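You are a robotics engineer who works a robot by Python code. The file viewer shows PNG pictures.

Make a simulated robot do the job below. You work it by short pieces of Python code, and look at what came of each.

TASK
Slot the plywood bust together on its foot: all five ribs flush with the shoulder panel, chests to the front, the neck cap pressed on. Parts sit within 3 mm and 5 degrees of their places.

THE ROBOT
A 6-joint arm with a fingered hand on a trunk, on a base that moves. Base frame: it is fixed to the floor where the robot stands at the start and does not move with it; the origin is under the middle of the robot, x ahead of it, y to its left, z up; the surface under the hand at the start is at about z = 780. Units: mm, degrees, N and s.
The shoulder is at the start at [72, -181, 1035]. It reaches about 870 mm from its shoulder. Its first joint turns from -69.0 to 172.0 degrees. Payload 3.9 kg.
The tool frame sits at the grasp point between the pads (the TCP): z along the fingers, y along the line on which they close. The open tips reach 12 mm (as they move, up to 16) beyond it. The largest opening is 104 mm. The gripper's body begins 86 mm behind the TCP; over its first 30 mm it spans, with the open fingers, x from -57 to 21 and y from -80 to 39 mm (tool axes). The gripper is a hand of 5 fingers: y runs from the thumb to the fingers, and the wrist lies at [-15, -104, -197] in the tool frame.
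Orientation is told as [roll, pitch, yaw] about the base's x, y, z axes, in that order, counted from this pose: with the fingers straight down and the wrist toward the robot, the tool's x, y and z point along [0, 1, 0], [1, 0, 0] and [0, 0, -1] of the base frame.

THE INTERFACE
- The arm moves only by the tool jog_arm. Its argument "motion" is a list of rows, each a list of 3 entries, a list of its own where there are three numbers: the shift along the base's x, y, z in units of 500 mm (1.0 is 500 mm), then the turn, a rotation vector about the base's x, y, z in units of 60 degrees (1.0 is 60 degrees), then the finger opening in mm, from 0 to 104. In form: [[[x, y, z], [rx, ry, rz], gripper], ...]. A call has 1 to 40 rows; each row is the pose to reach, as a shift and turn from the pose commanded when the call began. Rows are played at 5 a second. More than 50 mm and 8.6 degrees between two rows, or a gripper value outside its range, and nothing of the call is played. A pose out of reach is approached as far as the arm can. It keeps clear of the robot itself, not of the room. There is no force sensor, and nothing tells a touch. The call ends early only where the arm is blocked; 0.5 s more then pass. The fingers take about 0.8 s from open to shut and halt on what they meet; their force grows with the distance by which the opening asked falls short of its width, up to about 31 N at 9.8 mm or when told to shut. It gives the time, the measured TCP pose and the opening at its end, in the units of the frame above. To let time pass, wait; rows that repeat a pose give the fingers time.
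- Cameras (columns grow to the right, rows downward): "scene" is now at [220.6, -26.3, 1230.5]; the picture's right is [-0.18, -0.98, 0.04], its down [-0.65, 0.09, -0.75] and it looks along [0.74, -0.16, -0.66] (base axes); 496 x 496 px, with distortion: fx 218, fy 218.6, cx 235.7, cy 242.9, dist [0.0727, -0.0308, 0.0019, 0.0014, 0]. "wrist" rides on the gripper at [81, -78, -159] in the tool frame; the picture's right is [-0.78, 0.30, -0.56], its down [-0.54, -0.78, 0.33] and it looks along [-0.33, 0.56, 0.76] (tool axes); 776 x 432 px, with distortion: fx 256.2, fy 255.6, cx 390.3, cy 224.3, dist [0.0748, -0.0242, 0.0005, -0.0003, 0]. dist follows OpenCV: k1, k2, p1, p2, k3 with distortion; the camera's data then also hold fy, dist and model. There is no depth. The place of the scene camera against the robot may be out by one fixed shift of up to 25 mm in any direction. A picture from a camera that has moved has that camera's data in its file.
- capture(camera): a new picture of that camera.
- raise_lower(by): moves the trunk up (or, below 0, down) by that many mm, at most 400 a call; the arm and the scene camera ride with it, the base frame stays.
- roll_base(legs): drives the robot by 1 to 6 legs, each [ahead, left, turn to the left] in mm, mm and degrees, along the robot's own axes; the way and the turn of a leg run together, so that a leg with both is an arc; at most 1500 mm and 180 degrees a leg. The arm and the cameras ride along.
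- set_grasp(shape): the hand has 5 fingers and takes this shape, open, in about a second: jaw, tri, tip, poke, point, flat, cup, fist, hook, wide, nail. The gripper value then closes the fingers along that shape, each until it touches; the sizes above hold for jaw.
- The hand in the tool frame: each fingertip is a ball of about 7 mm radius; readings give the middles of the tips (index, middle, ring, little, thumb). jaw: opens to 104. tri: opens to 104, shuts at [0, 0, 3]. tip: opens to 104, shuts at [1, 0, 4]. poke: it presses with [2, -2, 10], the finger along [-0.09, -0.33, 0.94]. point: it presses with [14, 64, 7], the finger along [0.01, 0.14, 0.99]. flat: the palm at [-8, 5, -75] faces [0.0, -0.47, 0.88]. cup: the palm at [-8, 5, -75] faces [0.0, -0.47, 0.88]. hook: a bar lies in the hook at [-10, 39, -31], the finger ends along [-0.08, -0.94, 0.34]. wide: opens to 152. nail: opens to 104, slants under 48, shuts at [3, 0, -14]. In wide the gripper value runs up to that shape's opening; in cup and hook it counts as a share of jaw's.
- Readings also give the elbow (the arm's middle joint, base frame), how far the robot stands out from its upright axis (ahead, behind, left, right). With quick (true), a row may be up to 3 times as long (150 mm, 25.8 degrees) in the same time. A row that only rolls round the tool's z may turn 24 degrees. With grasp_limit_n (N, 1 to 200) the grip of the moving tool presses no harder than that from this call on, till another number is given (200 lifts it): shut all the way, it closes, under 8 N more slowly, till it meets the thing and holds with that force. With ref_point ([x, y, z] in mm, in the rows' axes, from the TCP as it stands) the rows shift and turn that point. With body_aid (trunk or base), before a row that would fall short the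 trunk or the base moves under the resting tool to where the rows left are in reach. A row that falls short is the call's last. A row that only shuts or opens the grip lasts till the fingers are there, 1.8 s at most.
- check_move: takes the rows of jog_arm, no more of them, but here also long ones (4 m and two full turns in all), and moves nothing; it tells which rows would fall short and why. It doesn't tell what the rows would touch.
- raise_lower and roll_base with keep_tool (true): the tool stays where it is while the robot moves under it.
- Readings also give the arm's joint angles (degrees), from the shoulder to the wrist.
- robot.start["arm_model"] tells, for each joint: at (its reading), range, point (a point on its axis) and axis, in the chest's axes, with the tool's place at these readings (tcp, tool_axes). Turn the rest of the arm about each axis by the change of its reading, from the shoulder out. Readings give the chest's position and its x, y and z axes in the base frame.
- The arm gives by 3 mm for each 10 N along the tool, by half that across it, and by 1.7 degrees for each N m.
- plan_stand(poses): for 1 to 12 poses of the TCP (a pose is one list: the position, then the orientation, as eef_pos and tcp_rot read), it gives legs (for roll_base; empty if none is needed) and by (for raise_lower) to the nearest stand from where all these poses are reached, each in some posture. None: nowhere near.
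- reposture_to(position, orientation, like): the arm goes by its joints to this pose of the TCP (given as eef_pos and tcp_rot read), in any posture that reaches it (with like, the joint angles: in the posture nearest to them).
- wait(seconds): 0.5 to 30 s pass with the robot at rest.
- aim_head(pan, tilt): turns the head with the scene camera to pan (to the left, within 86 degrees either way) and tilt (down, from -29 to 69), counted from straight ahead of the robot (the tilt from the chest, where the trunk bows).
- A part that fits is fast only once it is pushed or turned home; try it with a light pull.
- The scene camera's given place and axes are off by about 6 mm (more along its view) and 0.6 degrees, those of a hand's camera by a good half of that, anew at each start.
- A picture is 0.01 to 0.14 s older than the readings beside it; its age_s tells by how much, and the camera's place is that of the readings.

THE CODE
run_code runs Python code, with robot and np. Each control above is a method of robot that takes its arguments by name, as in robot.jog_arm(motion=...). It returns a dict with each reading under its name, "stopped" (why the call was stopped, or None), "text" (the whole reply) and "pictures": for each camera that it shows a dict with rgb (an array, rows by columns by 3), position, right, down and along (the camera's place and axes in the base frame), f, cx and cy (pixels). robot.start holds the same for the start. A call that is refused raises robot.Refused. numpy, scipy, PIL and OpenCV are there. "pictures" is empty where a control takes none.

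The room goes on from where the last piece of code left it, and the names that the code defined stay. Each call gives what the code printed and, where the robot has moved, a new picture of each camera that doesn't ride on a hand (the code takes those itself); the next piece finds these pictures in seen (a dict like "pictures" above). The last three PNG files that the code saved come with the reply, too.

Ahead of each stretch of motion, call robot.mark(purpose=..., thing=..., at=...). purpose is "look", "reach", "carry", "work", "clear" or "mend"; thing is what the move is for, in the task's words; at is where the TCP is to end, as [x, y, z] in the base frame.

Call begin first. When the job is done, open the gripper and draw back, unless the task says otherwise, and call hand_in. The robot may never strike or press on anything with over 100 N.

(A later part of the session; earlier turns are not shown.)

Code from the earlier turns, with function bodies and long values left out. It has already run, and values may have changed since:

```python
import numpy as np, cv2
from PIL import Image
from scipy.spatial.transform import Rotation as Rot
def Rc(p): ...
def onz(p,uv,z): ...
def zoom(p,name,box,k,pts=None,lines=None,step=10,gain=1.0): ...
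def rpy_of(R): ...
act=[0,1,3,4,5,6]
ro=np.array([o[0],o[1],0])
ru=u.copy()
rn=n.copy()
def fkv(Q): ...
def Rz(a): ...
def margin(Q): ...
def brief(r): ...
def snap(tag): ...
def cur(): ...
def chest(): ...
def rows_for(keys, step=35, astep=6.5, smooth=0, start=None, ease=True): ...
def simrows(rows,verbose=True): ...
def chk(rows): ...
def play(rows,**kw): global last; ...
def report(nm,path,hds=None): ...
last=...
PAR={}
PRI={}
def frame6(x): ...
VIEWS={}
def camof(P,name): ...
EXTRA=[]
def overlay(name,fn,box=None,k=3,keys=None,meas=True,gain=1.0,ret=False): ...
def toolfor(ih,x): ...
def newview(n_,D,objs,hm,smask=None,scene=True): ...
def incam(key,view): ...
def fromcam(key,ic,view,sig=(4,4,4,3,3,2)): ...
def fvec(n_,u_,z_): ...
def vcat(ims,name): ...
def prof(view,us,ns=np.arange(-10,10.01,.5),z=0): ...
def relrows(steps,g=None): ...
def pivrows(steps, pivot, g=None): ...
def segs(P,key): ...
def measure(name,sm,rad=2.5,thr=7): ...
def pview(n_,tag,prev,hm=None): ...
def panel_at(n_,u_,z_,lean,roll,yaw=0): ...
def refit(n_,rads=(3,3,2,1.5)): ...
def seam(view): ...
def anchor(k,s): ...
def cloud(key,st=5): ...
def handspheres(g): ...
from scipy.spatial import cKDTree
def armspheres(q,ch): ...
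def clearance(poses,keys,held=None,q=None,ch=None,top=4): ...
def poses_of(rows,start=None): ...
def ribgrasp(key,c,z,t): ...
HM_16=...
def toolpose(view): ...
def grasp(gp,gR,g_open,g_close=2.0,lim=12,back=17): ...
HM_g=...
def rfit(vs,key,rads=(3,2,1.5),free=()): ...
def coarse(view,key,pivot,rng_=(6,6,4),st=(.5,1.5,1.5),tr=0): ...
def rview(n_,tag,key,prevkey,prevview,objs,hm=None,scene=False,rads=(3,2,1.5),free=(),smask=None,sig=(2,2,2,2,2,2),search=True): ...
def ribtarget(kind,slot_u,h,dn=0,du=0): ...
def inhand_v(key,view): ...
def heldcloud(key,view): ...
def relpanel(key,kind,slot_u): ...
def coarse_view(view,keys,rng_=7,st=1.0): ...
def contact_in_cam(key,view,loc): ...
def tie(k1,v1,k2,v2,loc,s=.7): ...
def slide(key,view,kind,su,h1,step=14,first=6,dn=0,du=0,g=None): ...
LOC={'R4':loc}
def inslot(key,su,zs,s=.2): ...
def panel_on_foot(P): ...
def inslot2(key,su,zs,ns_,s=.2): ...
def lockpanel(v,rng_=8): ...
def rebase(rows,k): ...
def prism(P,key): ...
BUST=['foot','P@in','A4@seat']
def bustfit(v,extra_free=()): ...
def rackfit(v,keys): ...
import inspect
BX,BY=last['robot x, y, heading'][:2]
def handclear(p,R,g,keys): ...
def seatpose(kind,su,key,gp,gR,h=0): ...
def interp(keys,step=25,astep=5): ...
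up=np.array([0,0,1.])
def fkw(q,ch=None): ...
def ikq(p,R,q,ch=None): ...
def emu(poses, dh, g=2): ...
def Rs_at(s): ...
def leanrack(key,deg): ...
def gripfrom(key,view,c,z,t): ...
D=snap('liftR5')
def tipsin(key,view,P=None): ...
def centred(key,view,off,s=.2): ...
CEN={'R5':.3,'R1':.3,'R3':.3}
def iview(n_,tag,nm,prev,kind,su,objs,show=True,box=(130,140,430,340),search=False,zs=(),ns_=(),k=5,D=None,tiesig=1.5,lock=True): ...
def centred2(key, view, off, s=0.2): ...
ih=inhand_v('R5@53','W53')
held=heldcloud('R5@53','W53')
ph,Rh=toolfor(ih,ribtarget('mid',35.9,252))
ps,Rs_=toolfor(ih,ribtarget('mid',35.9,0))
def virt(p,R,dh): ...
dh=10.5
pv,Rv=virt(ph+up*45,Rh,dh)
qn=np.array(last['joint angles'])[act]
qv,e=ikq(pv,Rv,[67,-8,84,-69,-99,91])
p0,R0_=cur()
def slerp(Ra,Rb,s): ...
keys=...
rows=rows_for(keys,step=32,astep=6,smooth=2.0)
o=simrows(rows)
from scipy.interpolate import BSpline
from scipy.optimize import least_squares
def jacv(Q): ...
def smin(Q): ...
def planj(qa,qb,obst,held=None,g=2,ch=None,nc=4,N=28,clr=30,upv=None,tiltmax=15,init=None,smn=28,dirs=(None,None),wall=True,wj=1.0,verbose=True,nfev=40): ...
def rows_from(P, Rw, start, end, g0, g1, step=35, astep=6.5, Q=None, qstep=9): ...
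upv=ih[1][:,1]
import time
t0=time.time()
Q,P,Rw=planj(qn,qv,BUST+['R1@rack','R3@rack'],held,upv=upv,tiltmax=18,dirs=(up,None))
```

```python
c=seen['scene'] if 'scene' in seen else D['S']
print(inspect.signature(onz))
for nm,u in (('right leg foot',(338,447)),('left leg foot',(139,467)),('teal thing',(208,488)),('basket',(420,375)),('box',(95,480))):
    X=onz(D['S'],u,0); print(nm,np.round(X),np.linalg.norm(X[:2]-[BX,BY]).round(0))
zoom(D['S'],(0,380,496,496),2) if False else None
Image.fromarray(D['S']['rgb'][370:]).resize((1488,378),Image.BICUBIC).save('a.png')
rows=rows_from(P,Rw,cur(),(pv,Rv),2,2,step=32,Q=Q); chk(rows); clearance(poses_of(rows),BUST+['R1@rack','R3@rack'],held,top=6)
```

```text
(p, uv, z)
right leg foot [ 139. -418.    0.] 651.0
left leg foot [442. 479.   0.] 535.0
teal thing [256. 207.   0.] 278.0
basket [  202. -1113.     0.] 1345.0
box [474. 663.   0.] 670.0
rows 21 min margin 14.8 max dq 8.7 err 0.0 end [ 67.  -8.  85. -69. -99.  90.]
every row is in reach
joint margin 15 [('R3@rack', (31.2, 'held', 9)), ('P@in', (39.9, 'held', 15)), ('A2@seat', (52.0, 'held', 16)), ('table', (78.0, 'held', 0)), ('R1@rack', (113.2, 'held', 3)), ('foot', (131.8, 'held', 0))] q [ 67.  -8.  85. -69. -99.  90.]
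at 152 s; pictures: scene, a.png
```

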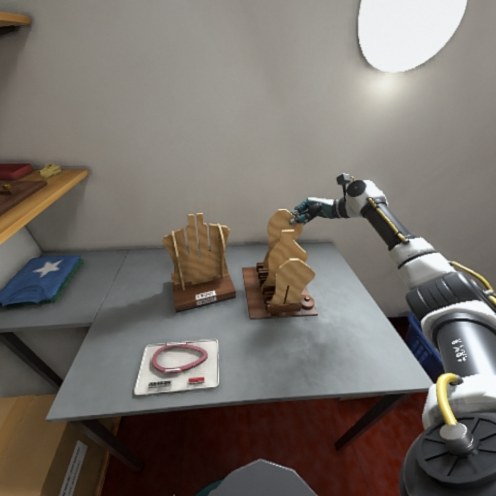

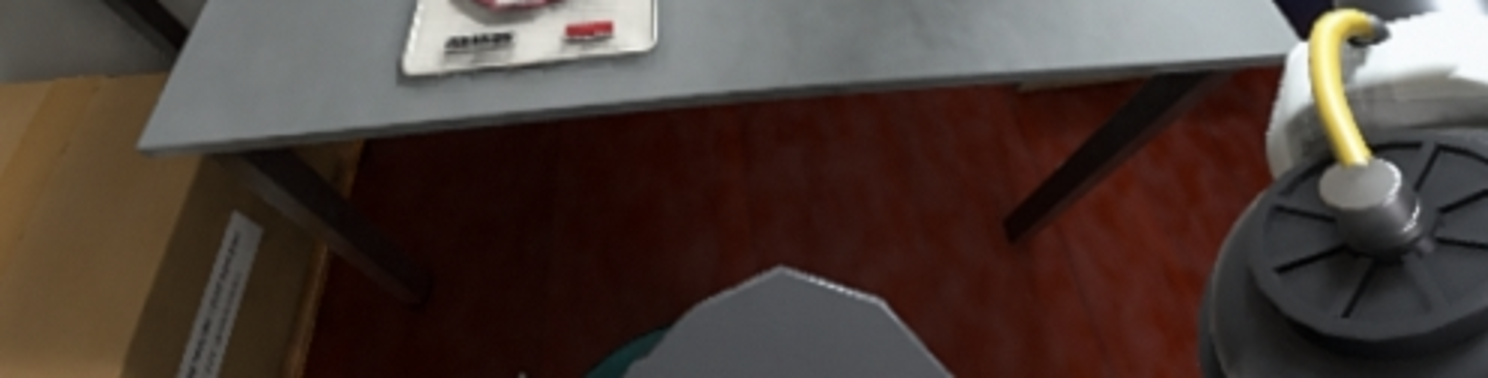

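```python
play(rows)
iview(54,'carR5','R5',53,'mid',35.9,BUST,search=True,box=(100,100,560,420),k=2.6)
```

```text
{'stopped': None, 'time': 156.9, 'eef_pos': [593.1, -16.1, 1333.7], 'tcp_rot': [55.9, -6.9, -103.8], 'finger_gap': 0.1, 'joint angles': [67.1, -8.5, 0.0, 85.6, -69.3, -99.5, 89.7], 'robot x, y, heading': [-22.3, 212.8, 9.6], 'chest position': [-42.3, 209.4, 1252.4], 'head pan, tilt': [-33.0, 36.0], 'trunk travel left (down, up)': [-355.0, 103.0]}
coarse view W54 [ 0.115 -0.02  -4.01  -8.   ]
coarse [ 0.074 -1.     0.5    0.5  ]
{'W54': (219, 0.25)}
R5@54 [ 630.75  -25.78 1372.37   74.13   -1.09   -0.97] [1.   0.91 1.06 0.21 0.11 0.16] v [-0.13  0.46  0.14 -0.09 -0.02 -0.03]
P@in [674.7   58.7  839.18  -5.63  -1.48   0.24]
foot [675.55  58.94  -5.92 819.47]
tips in part [[32.3, -35.5, -7.3], [41.8, -48.6, -9.8], [53.8, -60.1, -8.0], [73.0, -64.7, -10.7], [37.0, -40.0, 8.7]]
bottom u -119.3 n -23.1 z 294.3 | top u -122.1 n -21.7  above seat 295.6 | rot about u,z,n [  0.4 -10.2   0.6]
at 157 s; pictures: scene, b.png
```

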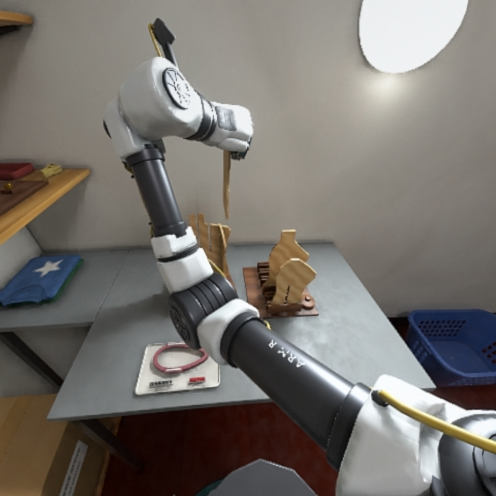

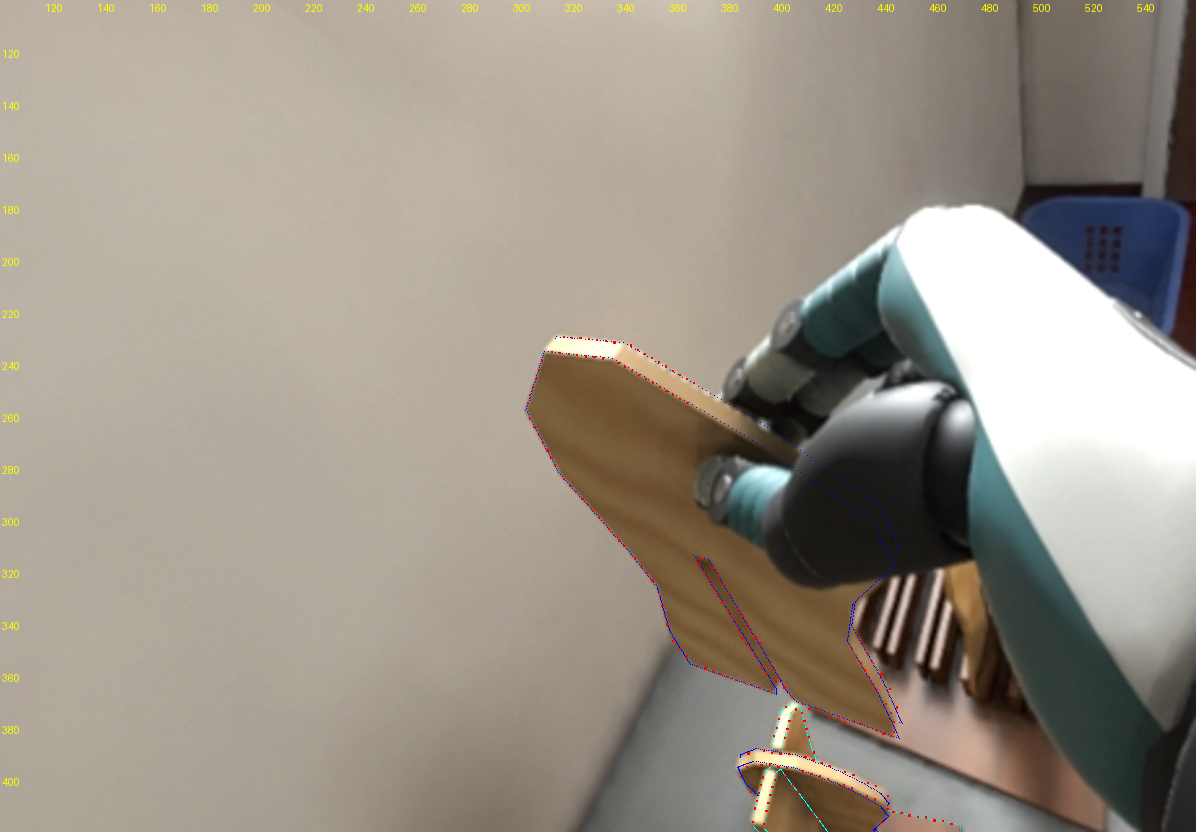

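```python
last=robot.roll_base(legs=[[0,0,10.5]]); brief(last); BX,BY=last['robot x, y, heading'][:2]
iview(55,'hovR5','R5',54,'mid',35.9,BUST,search=True,box=(260,200,520,432),k=4)
```

```text
{'stopped': None, 'time': 158.1, 'eef_pos': [624.7, 100.2, 1333.7], 'tcp_rot': [56.1, -6.9, -93.0], 'finger_gap': 0.0, 'joint angles': [67.1, -8.4, 0.0, 85.6, -69.3, -99.5, 89.7], 'robot x, y, heading': [-21.2, 217.3, 20.6], 'chest position': [-42.3, 205.8, 1251.9], 'head pan, tilt': [-33.0, 36.0], 'trunk travel left (down, up)': [-356.0, 101.0]}
coarse view W55 [0.116 1.31  3.97  5.3  ]
coarse [0.078 0.    0.5   0.5  ]
{'W55': (246, 0.24)}
R5@55 [ 665.97   97.15 1369.98   84.94   -1.27   -0.23] [0.97 0.92 1.02 0.2  0.11 0.16] v [-0.15  0.54  0.43  0.04  0.06 -0.02]
P@in [674.78  58.78 839.41  -5.8   -1.24   0.05]
foot [675.49  58.92  -5.93 819.48]
tips in part [[34.1, -33.9, -6.7], [43.3, -47.1, -9.2], [55.2, -58.9, -7.5], [74.2, -63.8, -10.2], [39.3, -40.0, 7.8]]
bottom u 7.0 n -5.5 z 290.8 | top u 1.8 n -1.2  above seat 292.0 | rot about u,z,n [1.  0.7 1.2]
at 158 s; pictures: scene, b.png
```

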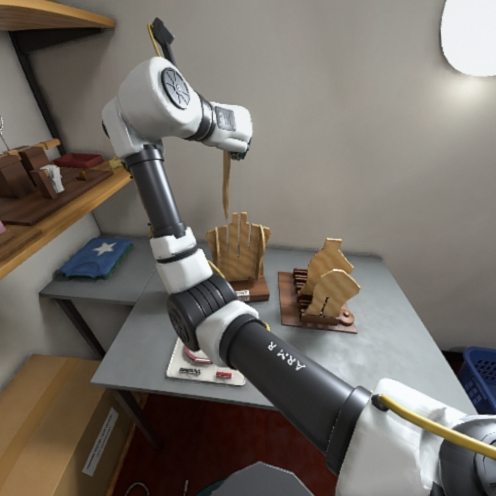

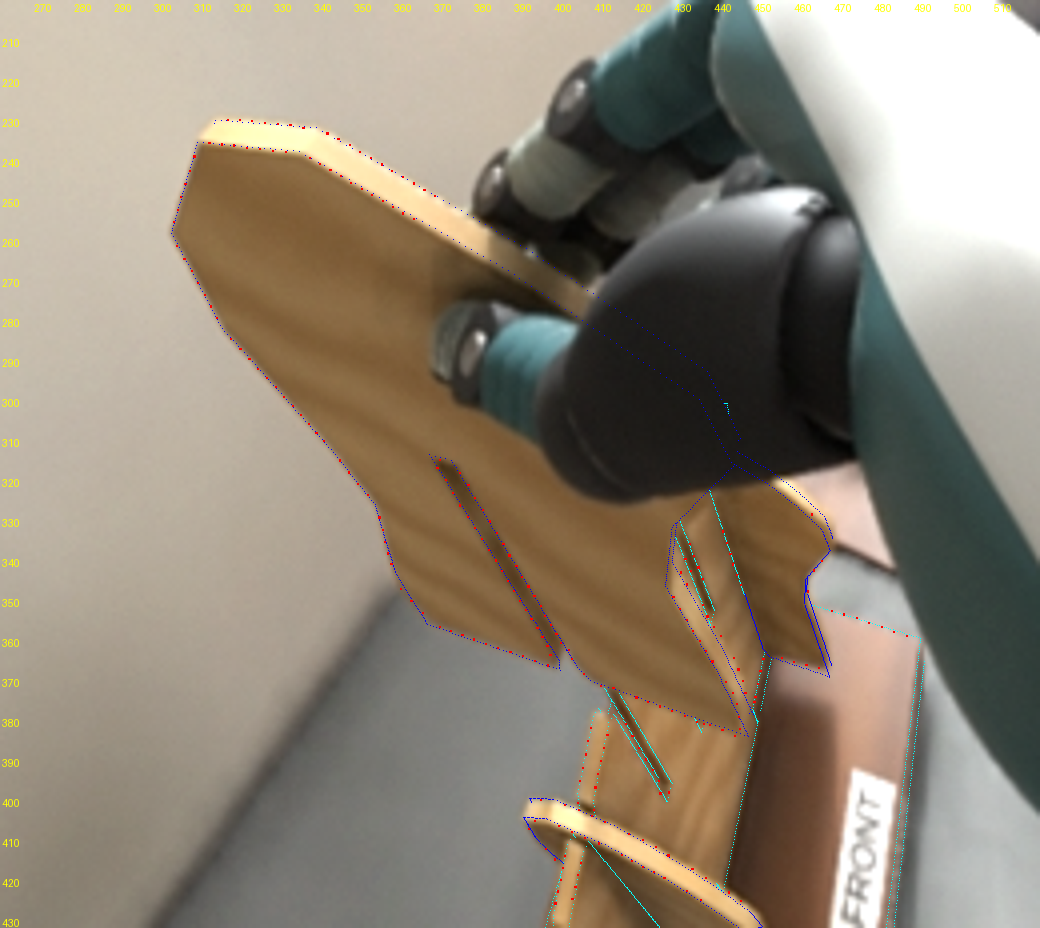

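```python
print(PAR['pan'].round(1))
ih=inhand_v('R5@55','W55'); tg=toolfor(ih,ribtarget('mid',35.9,254))
rows=rows_for([tg+(2,)],step=12,astep=1.0,start=toolpose('W55')); chk(rows); play(rows)
iview(56,'hovR5b','R5',55,'mid',35.9,BUST,search=True,box=(260,200,520,432),k=4)
```

```text
[ 99.5   0.   99.7  25.   89.6  80.1  88.2 100.3  97.2 163.6 107.2 199.8  97.3 216.9  21.9 243.4  21.8 279.8]
rows 6 min margin 15.4 max dq 1.5 err 0.0 end [ 60.  -8.  88. -69. -96.  93.]
every row is in reach
{'stopped': None, 'time': 159.6, 'eef_pos': [626.0, 100.1, 1293.2], 'tcp_rot': [56.8, -8.3, -93.7], 'finger_gap': 0.0, 'joint angles': [60.2, -8.9, 0.0, 88.7, -70.5, -96.3, 92.6], 'robot x, y, heading': [-21.2, 217.4, 20.6], 'chest position': [-40.6, 205.1, 1250.9], 'head pan, tilt': [-33.0, 36.0], 'trunk travel left (down, up)': [-356.0, 101.0]}
coarse view W56 [ 0.114 -0.02  -1.35  -2.68 ]
coarse [ 0.077 -0.5    0.5    0.5  ]
{'W56': (252, 0.25)}
R5@56 [ 667.79   96.5  1329.34   84.71   -0.51   -0.67] [0.96 0.91 1.01 0.2  0.11 0.16] v [-0.06  0.16  0.43 -0.08  0.02  0.03]
P@in [674.79  58.71 839.36  -5.72  -1.19   0.04]
foot [675.46  58.94  -5.93 819.48]
tips in part [[35.1, -32.9, -6.6], [44.3, -46.1, -9.2], [56.1, -58.0, -7.5], [75.2, -62.9, -10.2], [40.3, -39.2, 7.9]]
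bottom u 3.3 n -2.8 z 250.1 | top u 1.4 n -0.6  above seat 251.4 | rot about u,z,n [0.5 0.4 0.5]
at 160 s; pictures: scene, b.png
```

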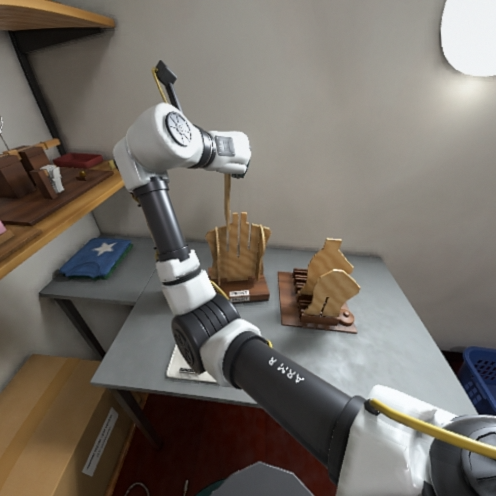

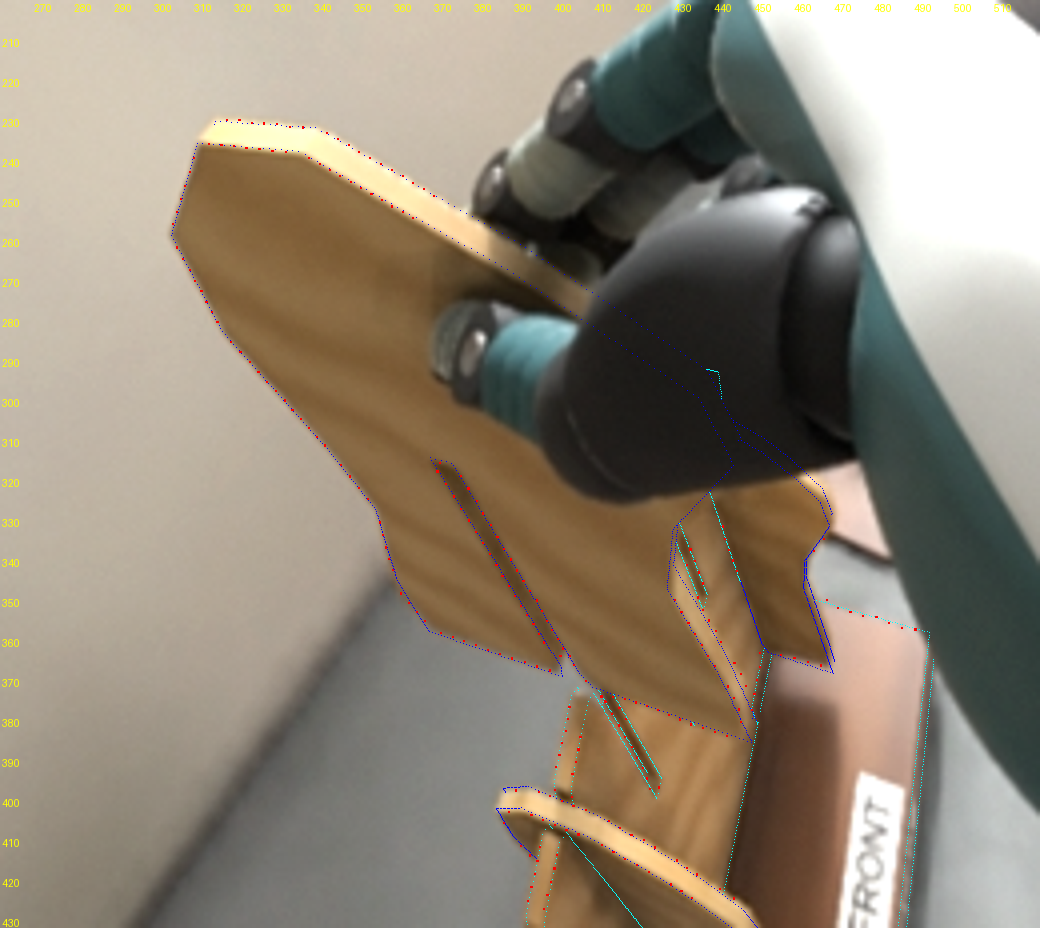

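```python
rows=slide('R5@56','W56','mid',35.9,218,step=10,first=4)
chk(rows); play(rows)
iview(57,'inR5','R5',56,'mid',35.9,BUST,search=True,box=(280,210,500,432),k=4.5)
```

```text
bottom u 3.3 n -2.8 z 250.1 | top u 1.4 n -0.6  above seat 251.4 | rot about u,z,n [0.5 0.4 0.5]
rows 6 min margin 14.6 max dq 1.5 err 0.0 end [ 55.  -8.  90. -70. -94.  96.]
every row is in reach
{'stopped': None, 'time': 161.3, 'eef_pos': [628.6, 97.0, 1259.9], 'tcp_rot': [57.3, -8.7, -94.6], 'finger_gap': 0.0, 'joint angles': [55.1, -8.6, 0.0, 90.0, -71.0, -94.1, 96.1], 'robot x, y, heading': [-21.2, 217.4, 20.6], 'chest position': [-40.8, 205.0, 1250.9], 'head pan, tilt': [-33.0, 36.0], 'trunk travel left (down, up)': [-356.0, 101.0]}
coarse view W57 [ 0.113 -0.02   5.3    7.96 ]
coarse [0.078 0.    0.5   0.5  ]
{'W57': (271, 0.24)}
R5@57 [ 670.05   93.27 1296.82   83.85    0.08   -0.92] [0.95 0.9  0.98 0.2  0.11 0.17] v [-0.16  0.08  0.25 -0.09  0.04  0.02]
P@in [674.7   58.83 839.39  -5.82  -1.24   0.09]
foot [675.4   58.99  -5.93 819.49]
tips in part [[34.9, -33.3, -6.5], [44.0, -46.5, -9.1], [55.7, -58.4, -7.5], [74.8, -63.5, -10.1], [40.0, -39.5, 7.9]]
bottom u -2.1 n 0.4 z 217.5 | top u -1.4 n 1.8  above seat 218.8 | rot about u,z,n [ 0.3 -0.3 -0.2]
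at 161 s; pictures: scene, b.png
```

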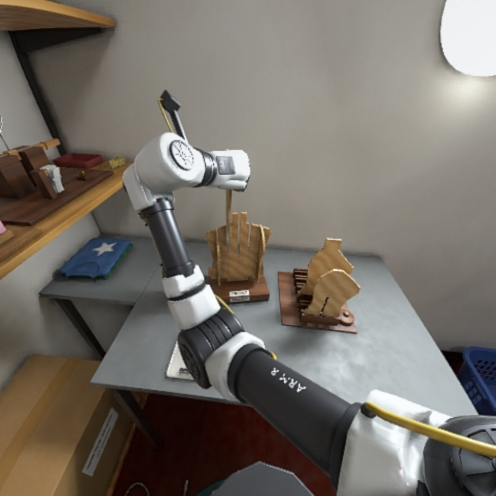

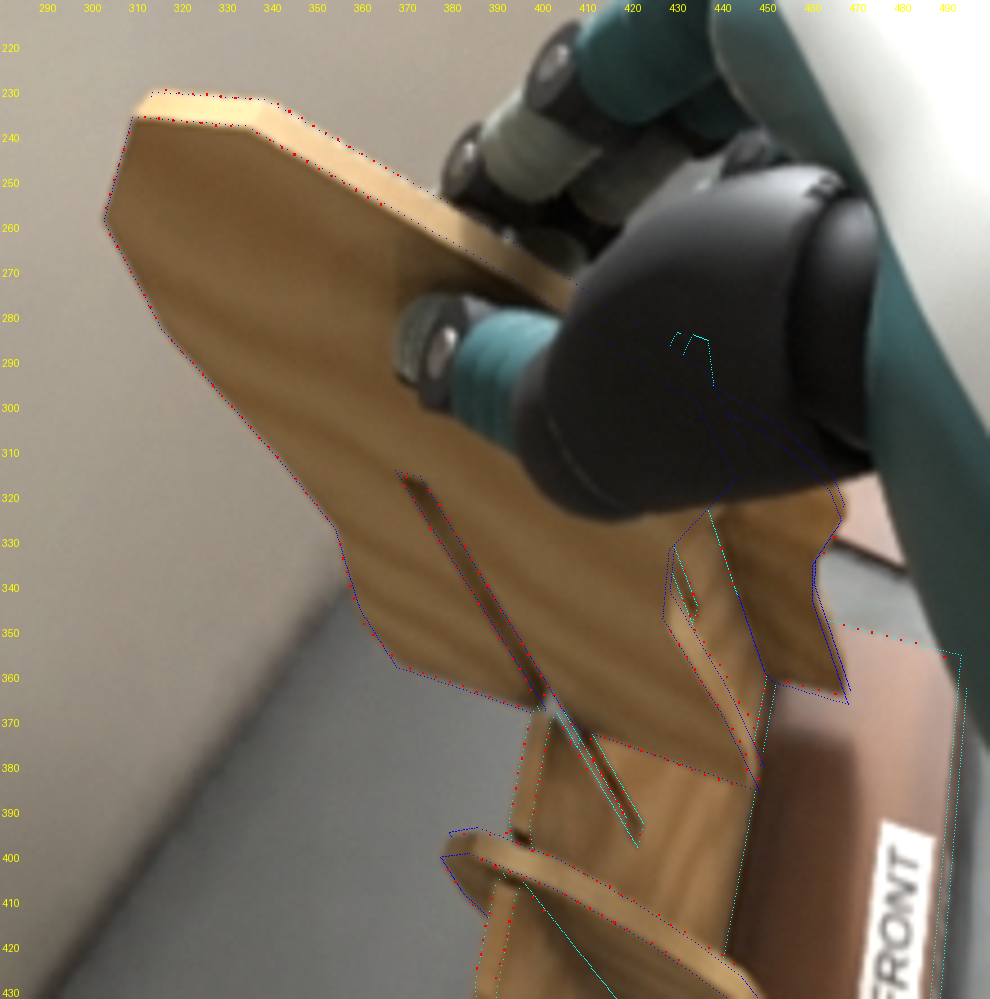

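```python
rows=slide('R5@57','W57','mid',35.9,139,step=18,first=10)
chk(rows); play(rows)
iview(58,'midR5','R5',57,'mid',35.9,BUST,search=True,box=(280,210,500,432),k=4.5)
```

```text
bottom u -2.1 n 0.4 z 217.5 | top u -1.4 n 1.8  above seat 218.8 | rot about u,z,n [ 0.3 -0.3 -0.2]
rows 8 min margin 14.5 max dq 2.5 err 0.0 end [ 44.  -9.  92. -70. -89. 104.]
every row is in reach
{'stopped': None, 'time': 163.2, 'eef_pos': [627.5, 98.5, 1180.5], 'tcp_rot': [57.8, -8.8, -94.2], 'finger_gap': 0.0, 'joint angles': [43.5, -9.2, 0.0, 92.7, -71.1, -89.0, 103.8], 'robot x, y, heading': [-21.2, 217.4, 20.6], 'chest position': [-41.0, 205.0, 1250.9], 'head pan, tilt': [-33.0, 36.0], 'trunk travel left (down, up)': [-356.0, 101.0]}
coarse view W58 [ 0.082  1.31  -2.68  -1.35 ]
coarse [ 0.077 -0.5    0.5    0.5  ]
{'W58': (266, 0.25)}
R5@58 [ 668.44   94.66 1216.95   84.24   -0.17   -1.22] [0.87 0.84 0.84 0.19 0.13 0.17] v [ 0.18  1.07  1.52  0.01 -0.1  -0.08]
P@in [674.59  59.01 839.58  -5.29  -1.07  -0.08]
foot [675.32  59.08  -5.81 819.51]
tips in part [[34.7, -34.5, -6.4], [43.8, -47.8, -9.1], [56.8, -58.8, -8.8], [74.6, -64.8, -10.1], [39.8, -40.8, 8.0]]
bottom u -0.5 n -1.7 z 137.5 | top u -1.5 n -2.4  above seat 138.8 | rot about u,z,n [-0.2 -0.5  0.2]
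at 163 s; pictures: scene, b.png
```

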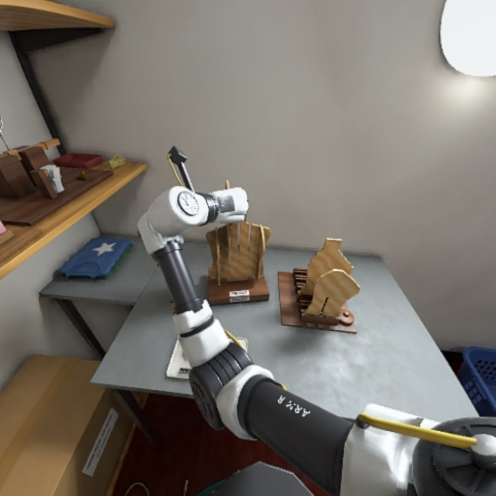

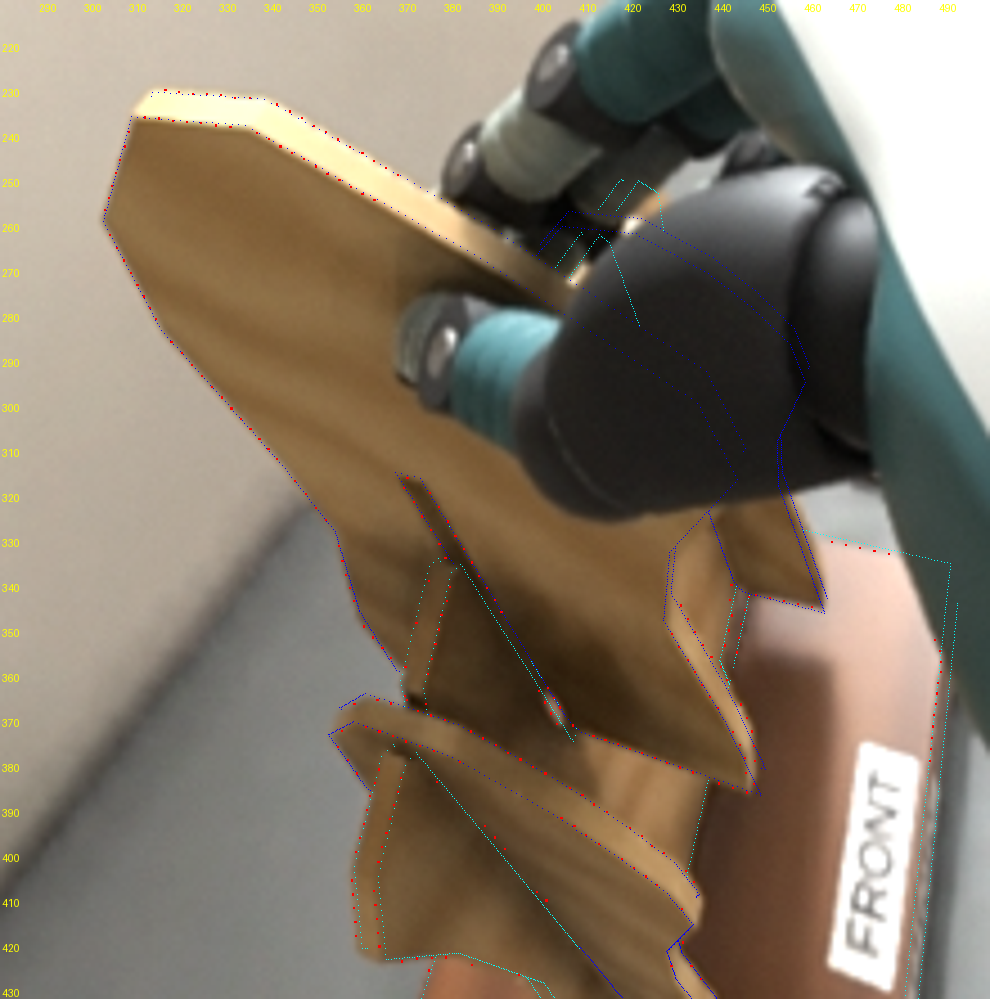

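```python
rows=slide('R5@58','W58','mid',35.9,92,step=10,first=3,dn=-0.3)
chk(rows); play(rows)
iview(59,'engR5','R5',58,'mid',35.9,BUST,search=True,box=(280,210,500,432),k=4.5)
```

```text
bottom u -0.5 n -1.7 z 137.5 | top u -1.5 n -2.4  above seat 138.8 | rot about u,z,n [-0.2 -0.5  0.2]
rows 8 min margin 14.4 max dq 1.1 err 0.0 end [ 38.  -8.  92. -70. -86. 110.]
every row is in reach
{'stopped': None, 'time': 165.2, 'eef_pos': [630.8, 99.0, 1136.3], 'tcp_rot': [57.7, -8.9, -93.7], 'finger_gap': 0.0, 'joint angles': [38.3, -8.8, 0.0, 91.5, -70.6, -85.9, 109.3], 'robot x, y, heading': [-21.2, 217.4, 20.5], 'chest position': [-41.1, 204.9, 1250.9], 'head pan, tilt': [-33.0, 36.0], 'trunk travel left (down, up)': [-356.0, 101.0]}
coarse view W59 [ 0.089 -0.02  -4.01  -5.34 ]
coarse [0.08 2.   0.5  0.5 ]
{'W59': (277, 0.27)}
R5@59 [ 674.02   96.59 1168.2    84.79    1.53   -0.44] [0.84 0.79 0.64 0.18 0.13 0.19] v [ 0.18  2.07  2.8   0.04 -0.02 -0.11]
P@in [673.96  59.35 839.7   -5.38  -1.35  -0.03]
foot [675.13  59.17  -5.71 819.56]
tips in part [[35.6, -32.1, -6.7], [44.5, -45.5, -8.9], [56.9, -57.3, -8.0], [75.0, -63.0, -9.4], [40.6, -38.0, 8.0]]
bottom u -5.3 n 0.5 z 88.6 | top u 1.0 n 4.3  above seat 89.8 | rot about u,z,n [ 0.9  0.2 -1.5]
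at 165 s; pictures: scene, b.png
```

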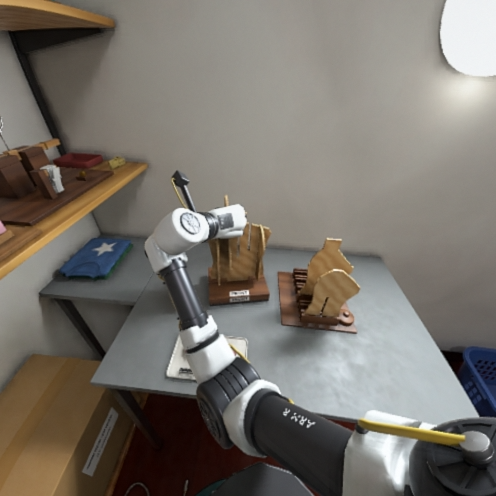

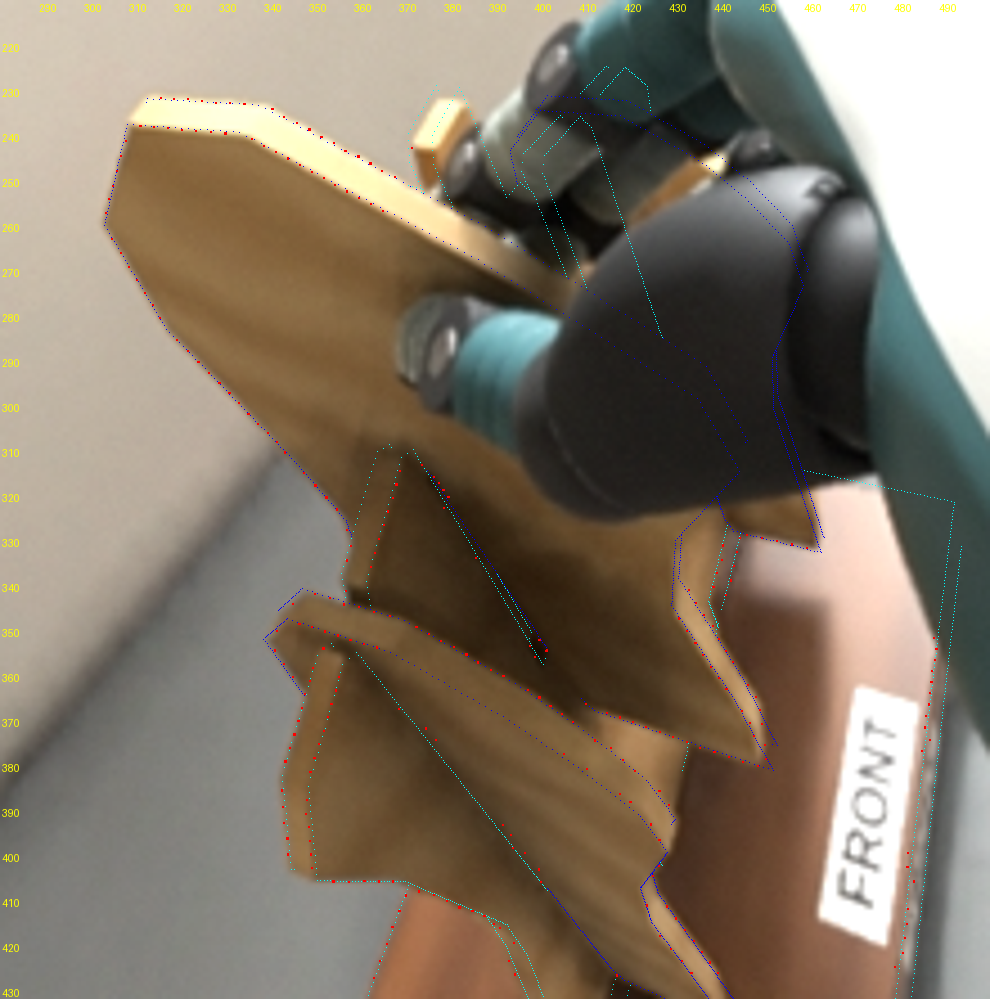

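```python
A=VIEWS['W58']['p']['rgb']; B=VIEWS['W59']['p']['rgb']
im=np.hstack([np.asarray(Image.fromarray(np.asarray(x)[200:432,290:510]).resize((660,696),Image.BICUBIC)) for x in (A,B)])
Image.fromarray((255*(im/255.)**.7).astype(np.uint8)).save('a.png')
```

```text
at 165 s; pictures: a.png
```

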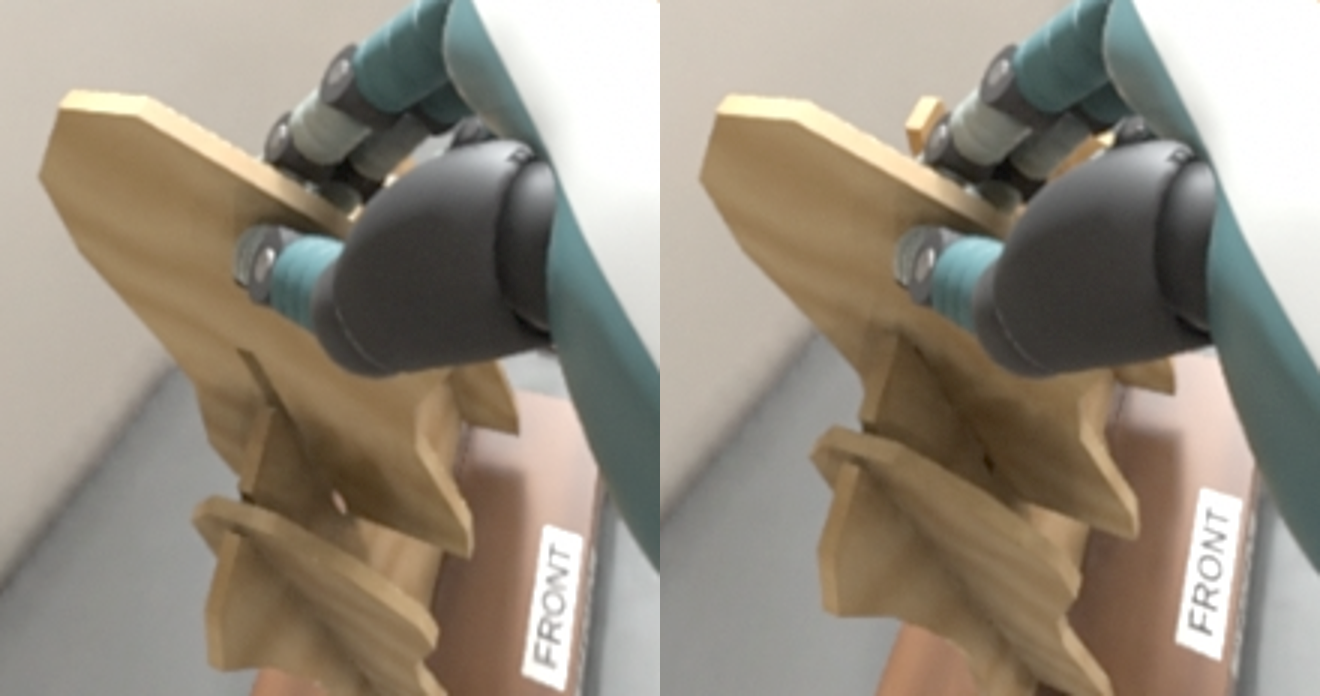

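```python
v='W59'; key='R5@59'
PRI['v_'+v]=(np.zeros(6),np.array([1.2]*3+[.2]*3)); anchor('P@in',[3,3,3,2,2,2])
o_,M=frame6(PAR['P@in']); PAR['P@in'][4]+=.7; PAR['P@in'][:3]+=M[:,2]*.4
anchor('foot',[.5,.5,.2,.15]); EXTRA[:]=[panel_on_foot,tie('R5@58','W58',key,v,LOC['R5'],1.0),centred2(key,v,.3,.25),inslot2(key,35.9,(-106,),(-225,),.3)]
rfit([v],key,(4,3,2,1.5),['P@in','foot']); EXTRA[:]=[]; relpanel(key,'mid',35.9)
overlay(v,'b.png',(280,210,500,432),4.5,gain=1.2)
```

```text
{'W59': (274, 0.26)}
R5@59 [ 672.95   97.74 1170.18   84.93    1.59   -0.56] [0.82 0.78 0.59 0.18 0.13 0.17] v [ 0.03  1.17  1.2   0.07  0.03 -0.02]
P@in [673.91  59.31 839.39  -5.41  -1.21  -0.04]
foot [675.04  59.18  -5.7  819.59]
tips in part [[35.0, -32.4, -7.0], [43.9, -45.8, -9.2], [56.4, -57.6, -8.3], [74.5, -63.2, -9.7], [40.0, -38.3, 7.7]]
bottom u -4.4 n -0.3 z 90.9 | top u 2.1 n 2.4  above seat 92.1 | rot about u,z,n [ 0.6  0.3 -1.5]
at 165 s; pictures: b.png
```

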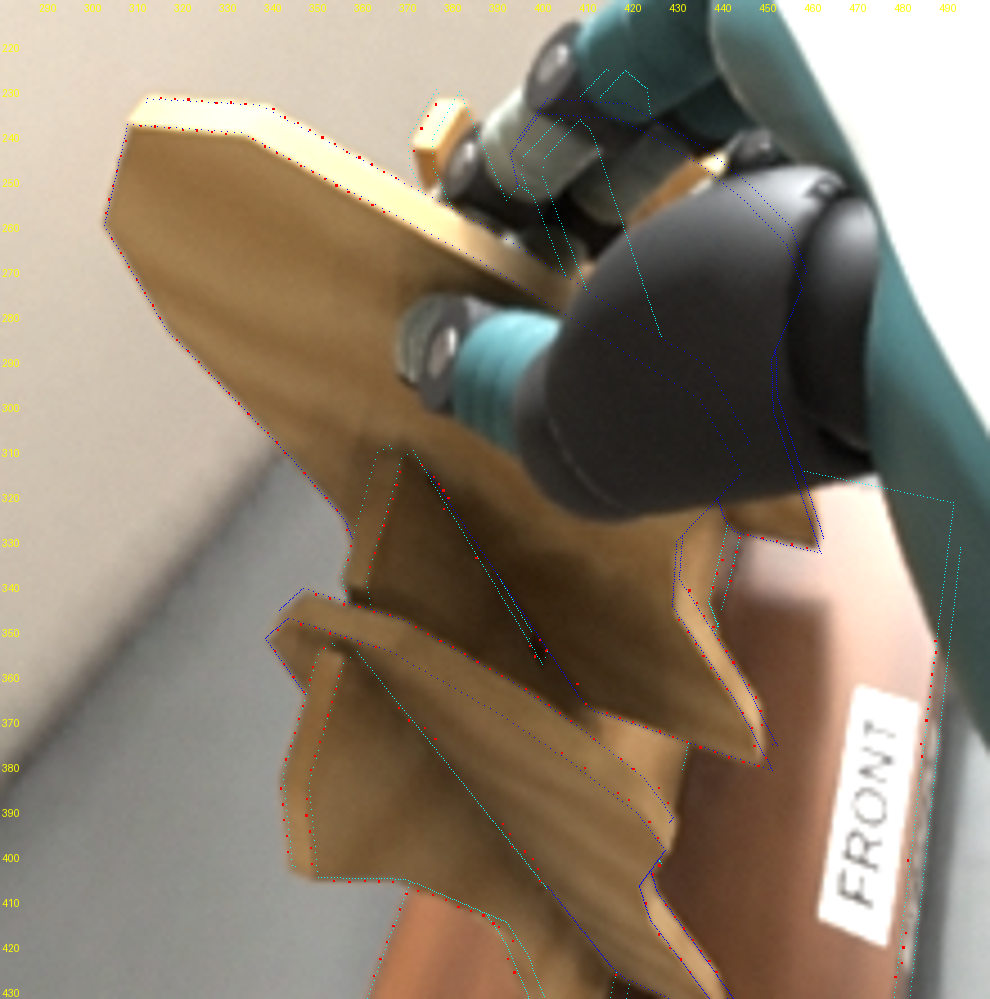

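```python
oP,MP=frame6(PAR['P@in']); U,Z,Nn=MP[:,0],MP[:,1],MP[:,2]
ih58=inhand_v('R5@58','W58'); tp,tR=toolfor(ih58,ribtarget('mid',35.9,92.1)); p59,R59=toolpose('W59')
print('by unloaded grip',((tp-p59)@MP).round(1),Rot.from_matrix(tR@R59.T).as_rotvec(degrees=True).round(1))
d=-2.0*U-1.2*Nn
rows=relrows([d*.6-Z*4,d-Z*13,d-Z*26,d-Z*39,d-Z*48])
chk(rows); clearance(poses_of(rows),['P@in','A4@seat']); play(rows)
iview(60,'lowR5','R5',59,'mid',35.9,BUST,search=True,box=(280,200,500,432),k=4.5,zs=(-90,),ns_=(-200,))
```

```text
by unloaded grip [-0.4 -2.8 -1.8] [-0.1 -0.1 -0.3]
rows 5 min margin 14.8 max dq 1.8 err 0.0 end [ 33.  -8.  90. -70. -83. 116.]
every row is in reach
joint margin 15 [('P@in', (25.0, 'index', 4)), ('A4@seat', (35.6, 'thumb', 4)), ('table', (176.8, 'arm', 3)), ('wall', (308.9, 'index', 4))] q [ 33.  -8.  90. -70. -83. 116.]
{'stopped': None, 'time': 166.6, 'eef_pos': [632.4, 98.4, 1089.0], 'tcp_rot': [57.7, -8.7, -93.8], 'finger_gap': 0.0, 'joint angles': [33.1, -8.4, 0.0, 89.8, -70.9, -82.9, 115.7], 'robot x, y, heading': [-21.1, 217.3, 20.5], 'chest position': [-42.2, 204.3, 1252.3], 'head pan, tilt': [-33.0, 36.0], 'trunk travel left (down, up)': [-356.0, 101.0]}
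coarse view W60 [ 0.093  1.31  -0.02  -1.35 ]
coarse [ 0.076 -1.    -1.     0.5  ]
{'W60': (369, 0.27)}
R5@60 [ 671.93   96.44 1126.52   83.94    0.79   -1.03] [0.77 0.74 0.49 0.19 0.13 0.17] v [ 0.61  1.06  0.51  0.12 -0.08  0.04]
P@in [674.2   59.28 839.54  -5.59  -1.39   0.02]
foot [675.11  59.15  -5.73 819.61]
tips in part [[33.8, -35.3, -7.6], [42.9, -48.9, -9.4], [54.5, -61.8, -9.2], [73.7, -65.9, -10.5], [37.7, -40.6, 8.4]]
bottom u -2.4 n -0.4 z 47.1 | top u 1.0 n 1.1  above seat 48.3 | rot about u,z,n [ 0.4 -0.5 -0.8]
at 167 s; pictures: scene, b.png
```

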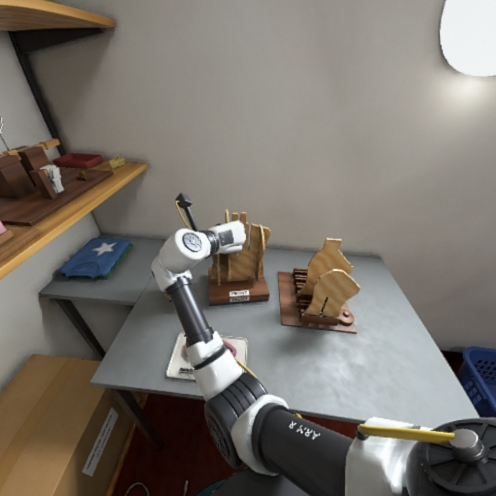

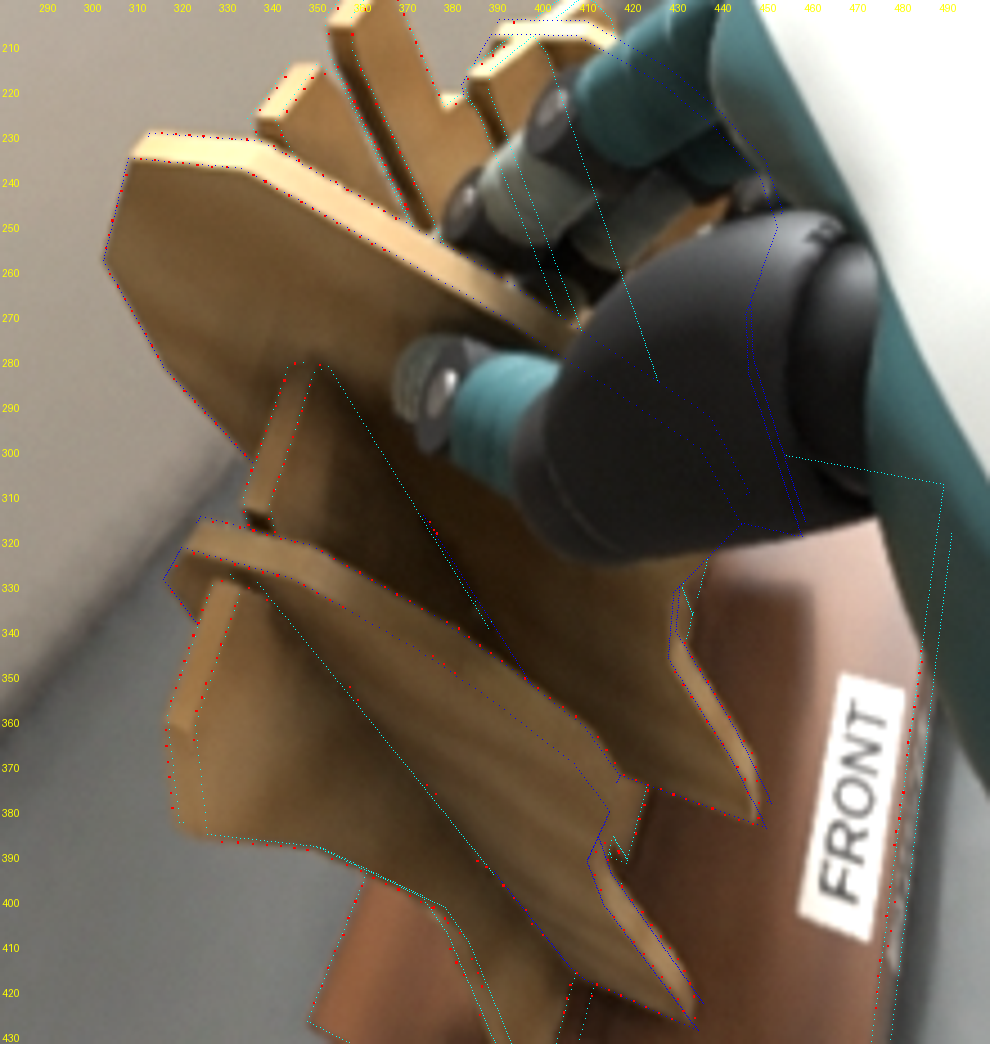

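```python
oP,MP=frame6(PAR['P@in']); U,Z,Nn=MP[:,0],MP[:,1],MP[:,2]
d=-1.3*U-1.0*Nn
rows=relrows([d*.7-Z*4,d-Z*13,d-Z*25,d-Z*37,d-Z*45,d-Z*50])
chk(rows); clearance(poses_of(rows),['P@in','A4@seat']); play(rows)
iview(61,'seatR5','R5',60,'mid',35.9,BUST,search=True,box=(250,160,500,432),k=4,zs=(-20,-100),ns_=(-130,-230))
```

```text
rows 6 min margin 15.3 max dq 1.8 err 0.0 end [ 29.  -7.  86. -71. -80. 123.]
every row is in reach
joint margin 15 [('A4@seat', (13.0, 'thumb', 5)), ('P@in', (23.4, 'index', 1)), ('table', (173.9, 'arm', 5)), ('wall', (307.0, 'index', 5))] q [ 29.  -7.  86. -71. -80. 123.]
{'stopped': None, 'time': 168.1, 'eef_pos': [630.2, 97.3, 1038.5], 'tcp_rot': [57.9, -8.8, -93.8], 'finger_gap': 0.1, 'joint angles': [28.1, -7.7, 0.0, 86.8, -71.3, -79.6, 123.1], 'robot x, y, heading': [-21.2, 217.4, 20.6], 'chest position': [-41.6, 205.9, 1252.2], 'head pan, tilt': [-33.0, 36.0], 'trunk travel left (down, up)': [-356.0, 101.0]}
coarse view W61 [ 0.099 -0.02  -0.02  -0.02 ]
coarse [ 0.079 -0.5    0.5   -1.   ]
{'W61': (576, 0.36)}
R5@61 [ 668.92   95.5  1076.17   85.42   -0.09   -2.16] [0.67 0.69 0.44 0.26 0.13 0.16] v [ 1.21  1.14  1.19  0.12 -0.05 -0.13]
P@in [674.31  59.36 840.26  -5.34  -1.77  -0.01]
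foot [675.21  59.22  -5.72 819.64]
tips in part [[33.9, -35.2, -7.9], [43.3, -48.7, -9.7], [56.6, -60.5, -8.7], [74.3, -65.2, -10.3], [37.5, -40.7, 8.1]]
bottom u 0.1 n 0.2 z -3.9 | top u -0.4 n -1.4  above seat -2.6 | rot about u,z,n [-0.4  0.8  0.1]
at 168 s; pictures: scene, b.png
```

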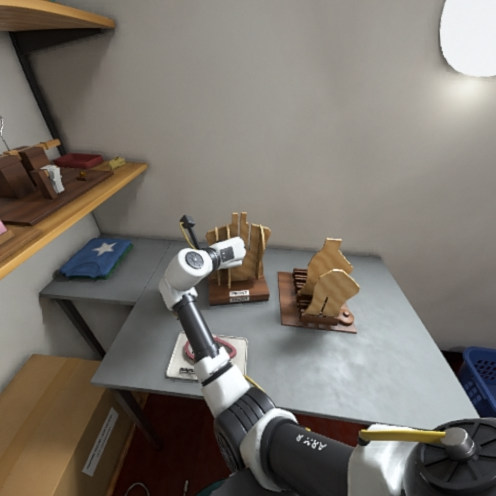

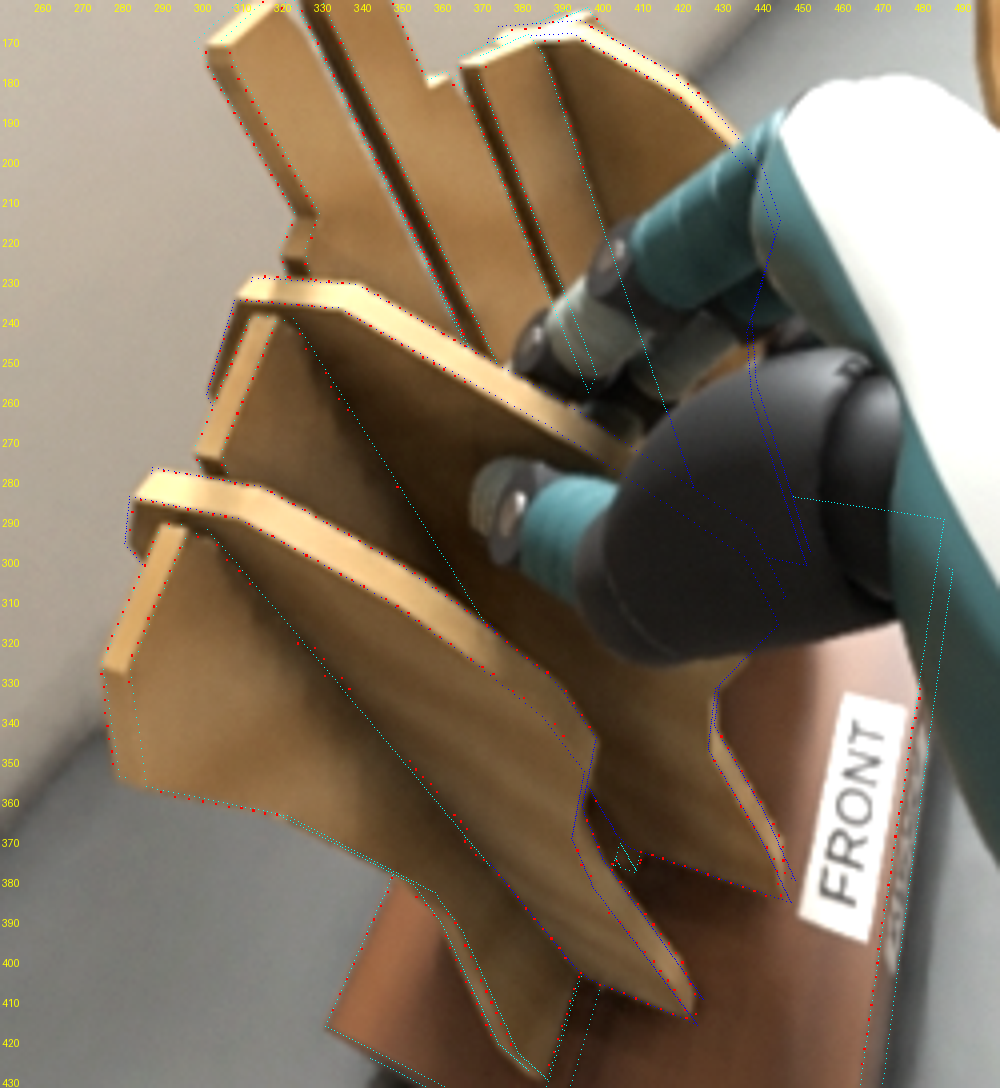

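```python
p,R=cur(); oP,MP=frame6(PAR['P@in']); U,Z,Nn=MP[:,0],MP[:,1],MP[:,2]
# draw back in the rib's plane
bk=-R[:,2]; bk=bk-U*(bk@U); bk/=np.linalg.norm(bk); print(bk)
rows=relrows([-Z*1.0],g=15)+relrows([-Z*1.0+bk*s for s in (6,20,40,56)],g=15)
ok=chk(rows); clearance(poses_of(rows),['P@in','A4@seat'])
if ok:
    robot.mark(purpose='clear',thing='mid rib',at=[round(float(x)) for x in p+bk*56]); play(rows)
    BUST.append('A5@seat'); RK=['R1@rack','R3@rack']
    D=snap('relR5'); newview(62,D,BUST,HM_16,scene=False); bustfit('W62',['A5@seat','A4@seat'])
    overlay('W62','b.png',(250,160,500,432),4,gain=1.1)
```

```text
[-0.84675624  0.07922993  0.526048  ]
rows 5 min margin 10.4 max dq 4.1 err 0.0 end [ 24. -13.  98. -75. -81. 115.]
would fall short: row 5 (row 5: the arm would meet the robot's body; short by 15.0 mm and 0.0 degrees; another posture of the arm reaches the last pose; with body_aid the robot looks for a place from which the rows are in reach)
joint margin 10 [('A4@seat', (7.4, 'thumb', 0)), ('P@in', (24.4, 'index', 0)), ('table', (171.6, 'arm', 0)), ('wall', (307.5, 'index', 0))] q [ 24. -13.  98. -75. -81. 115.]
at 168 s; pictures: scene
```

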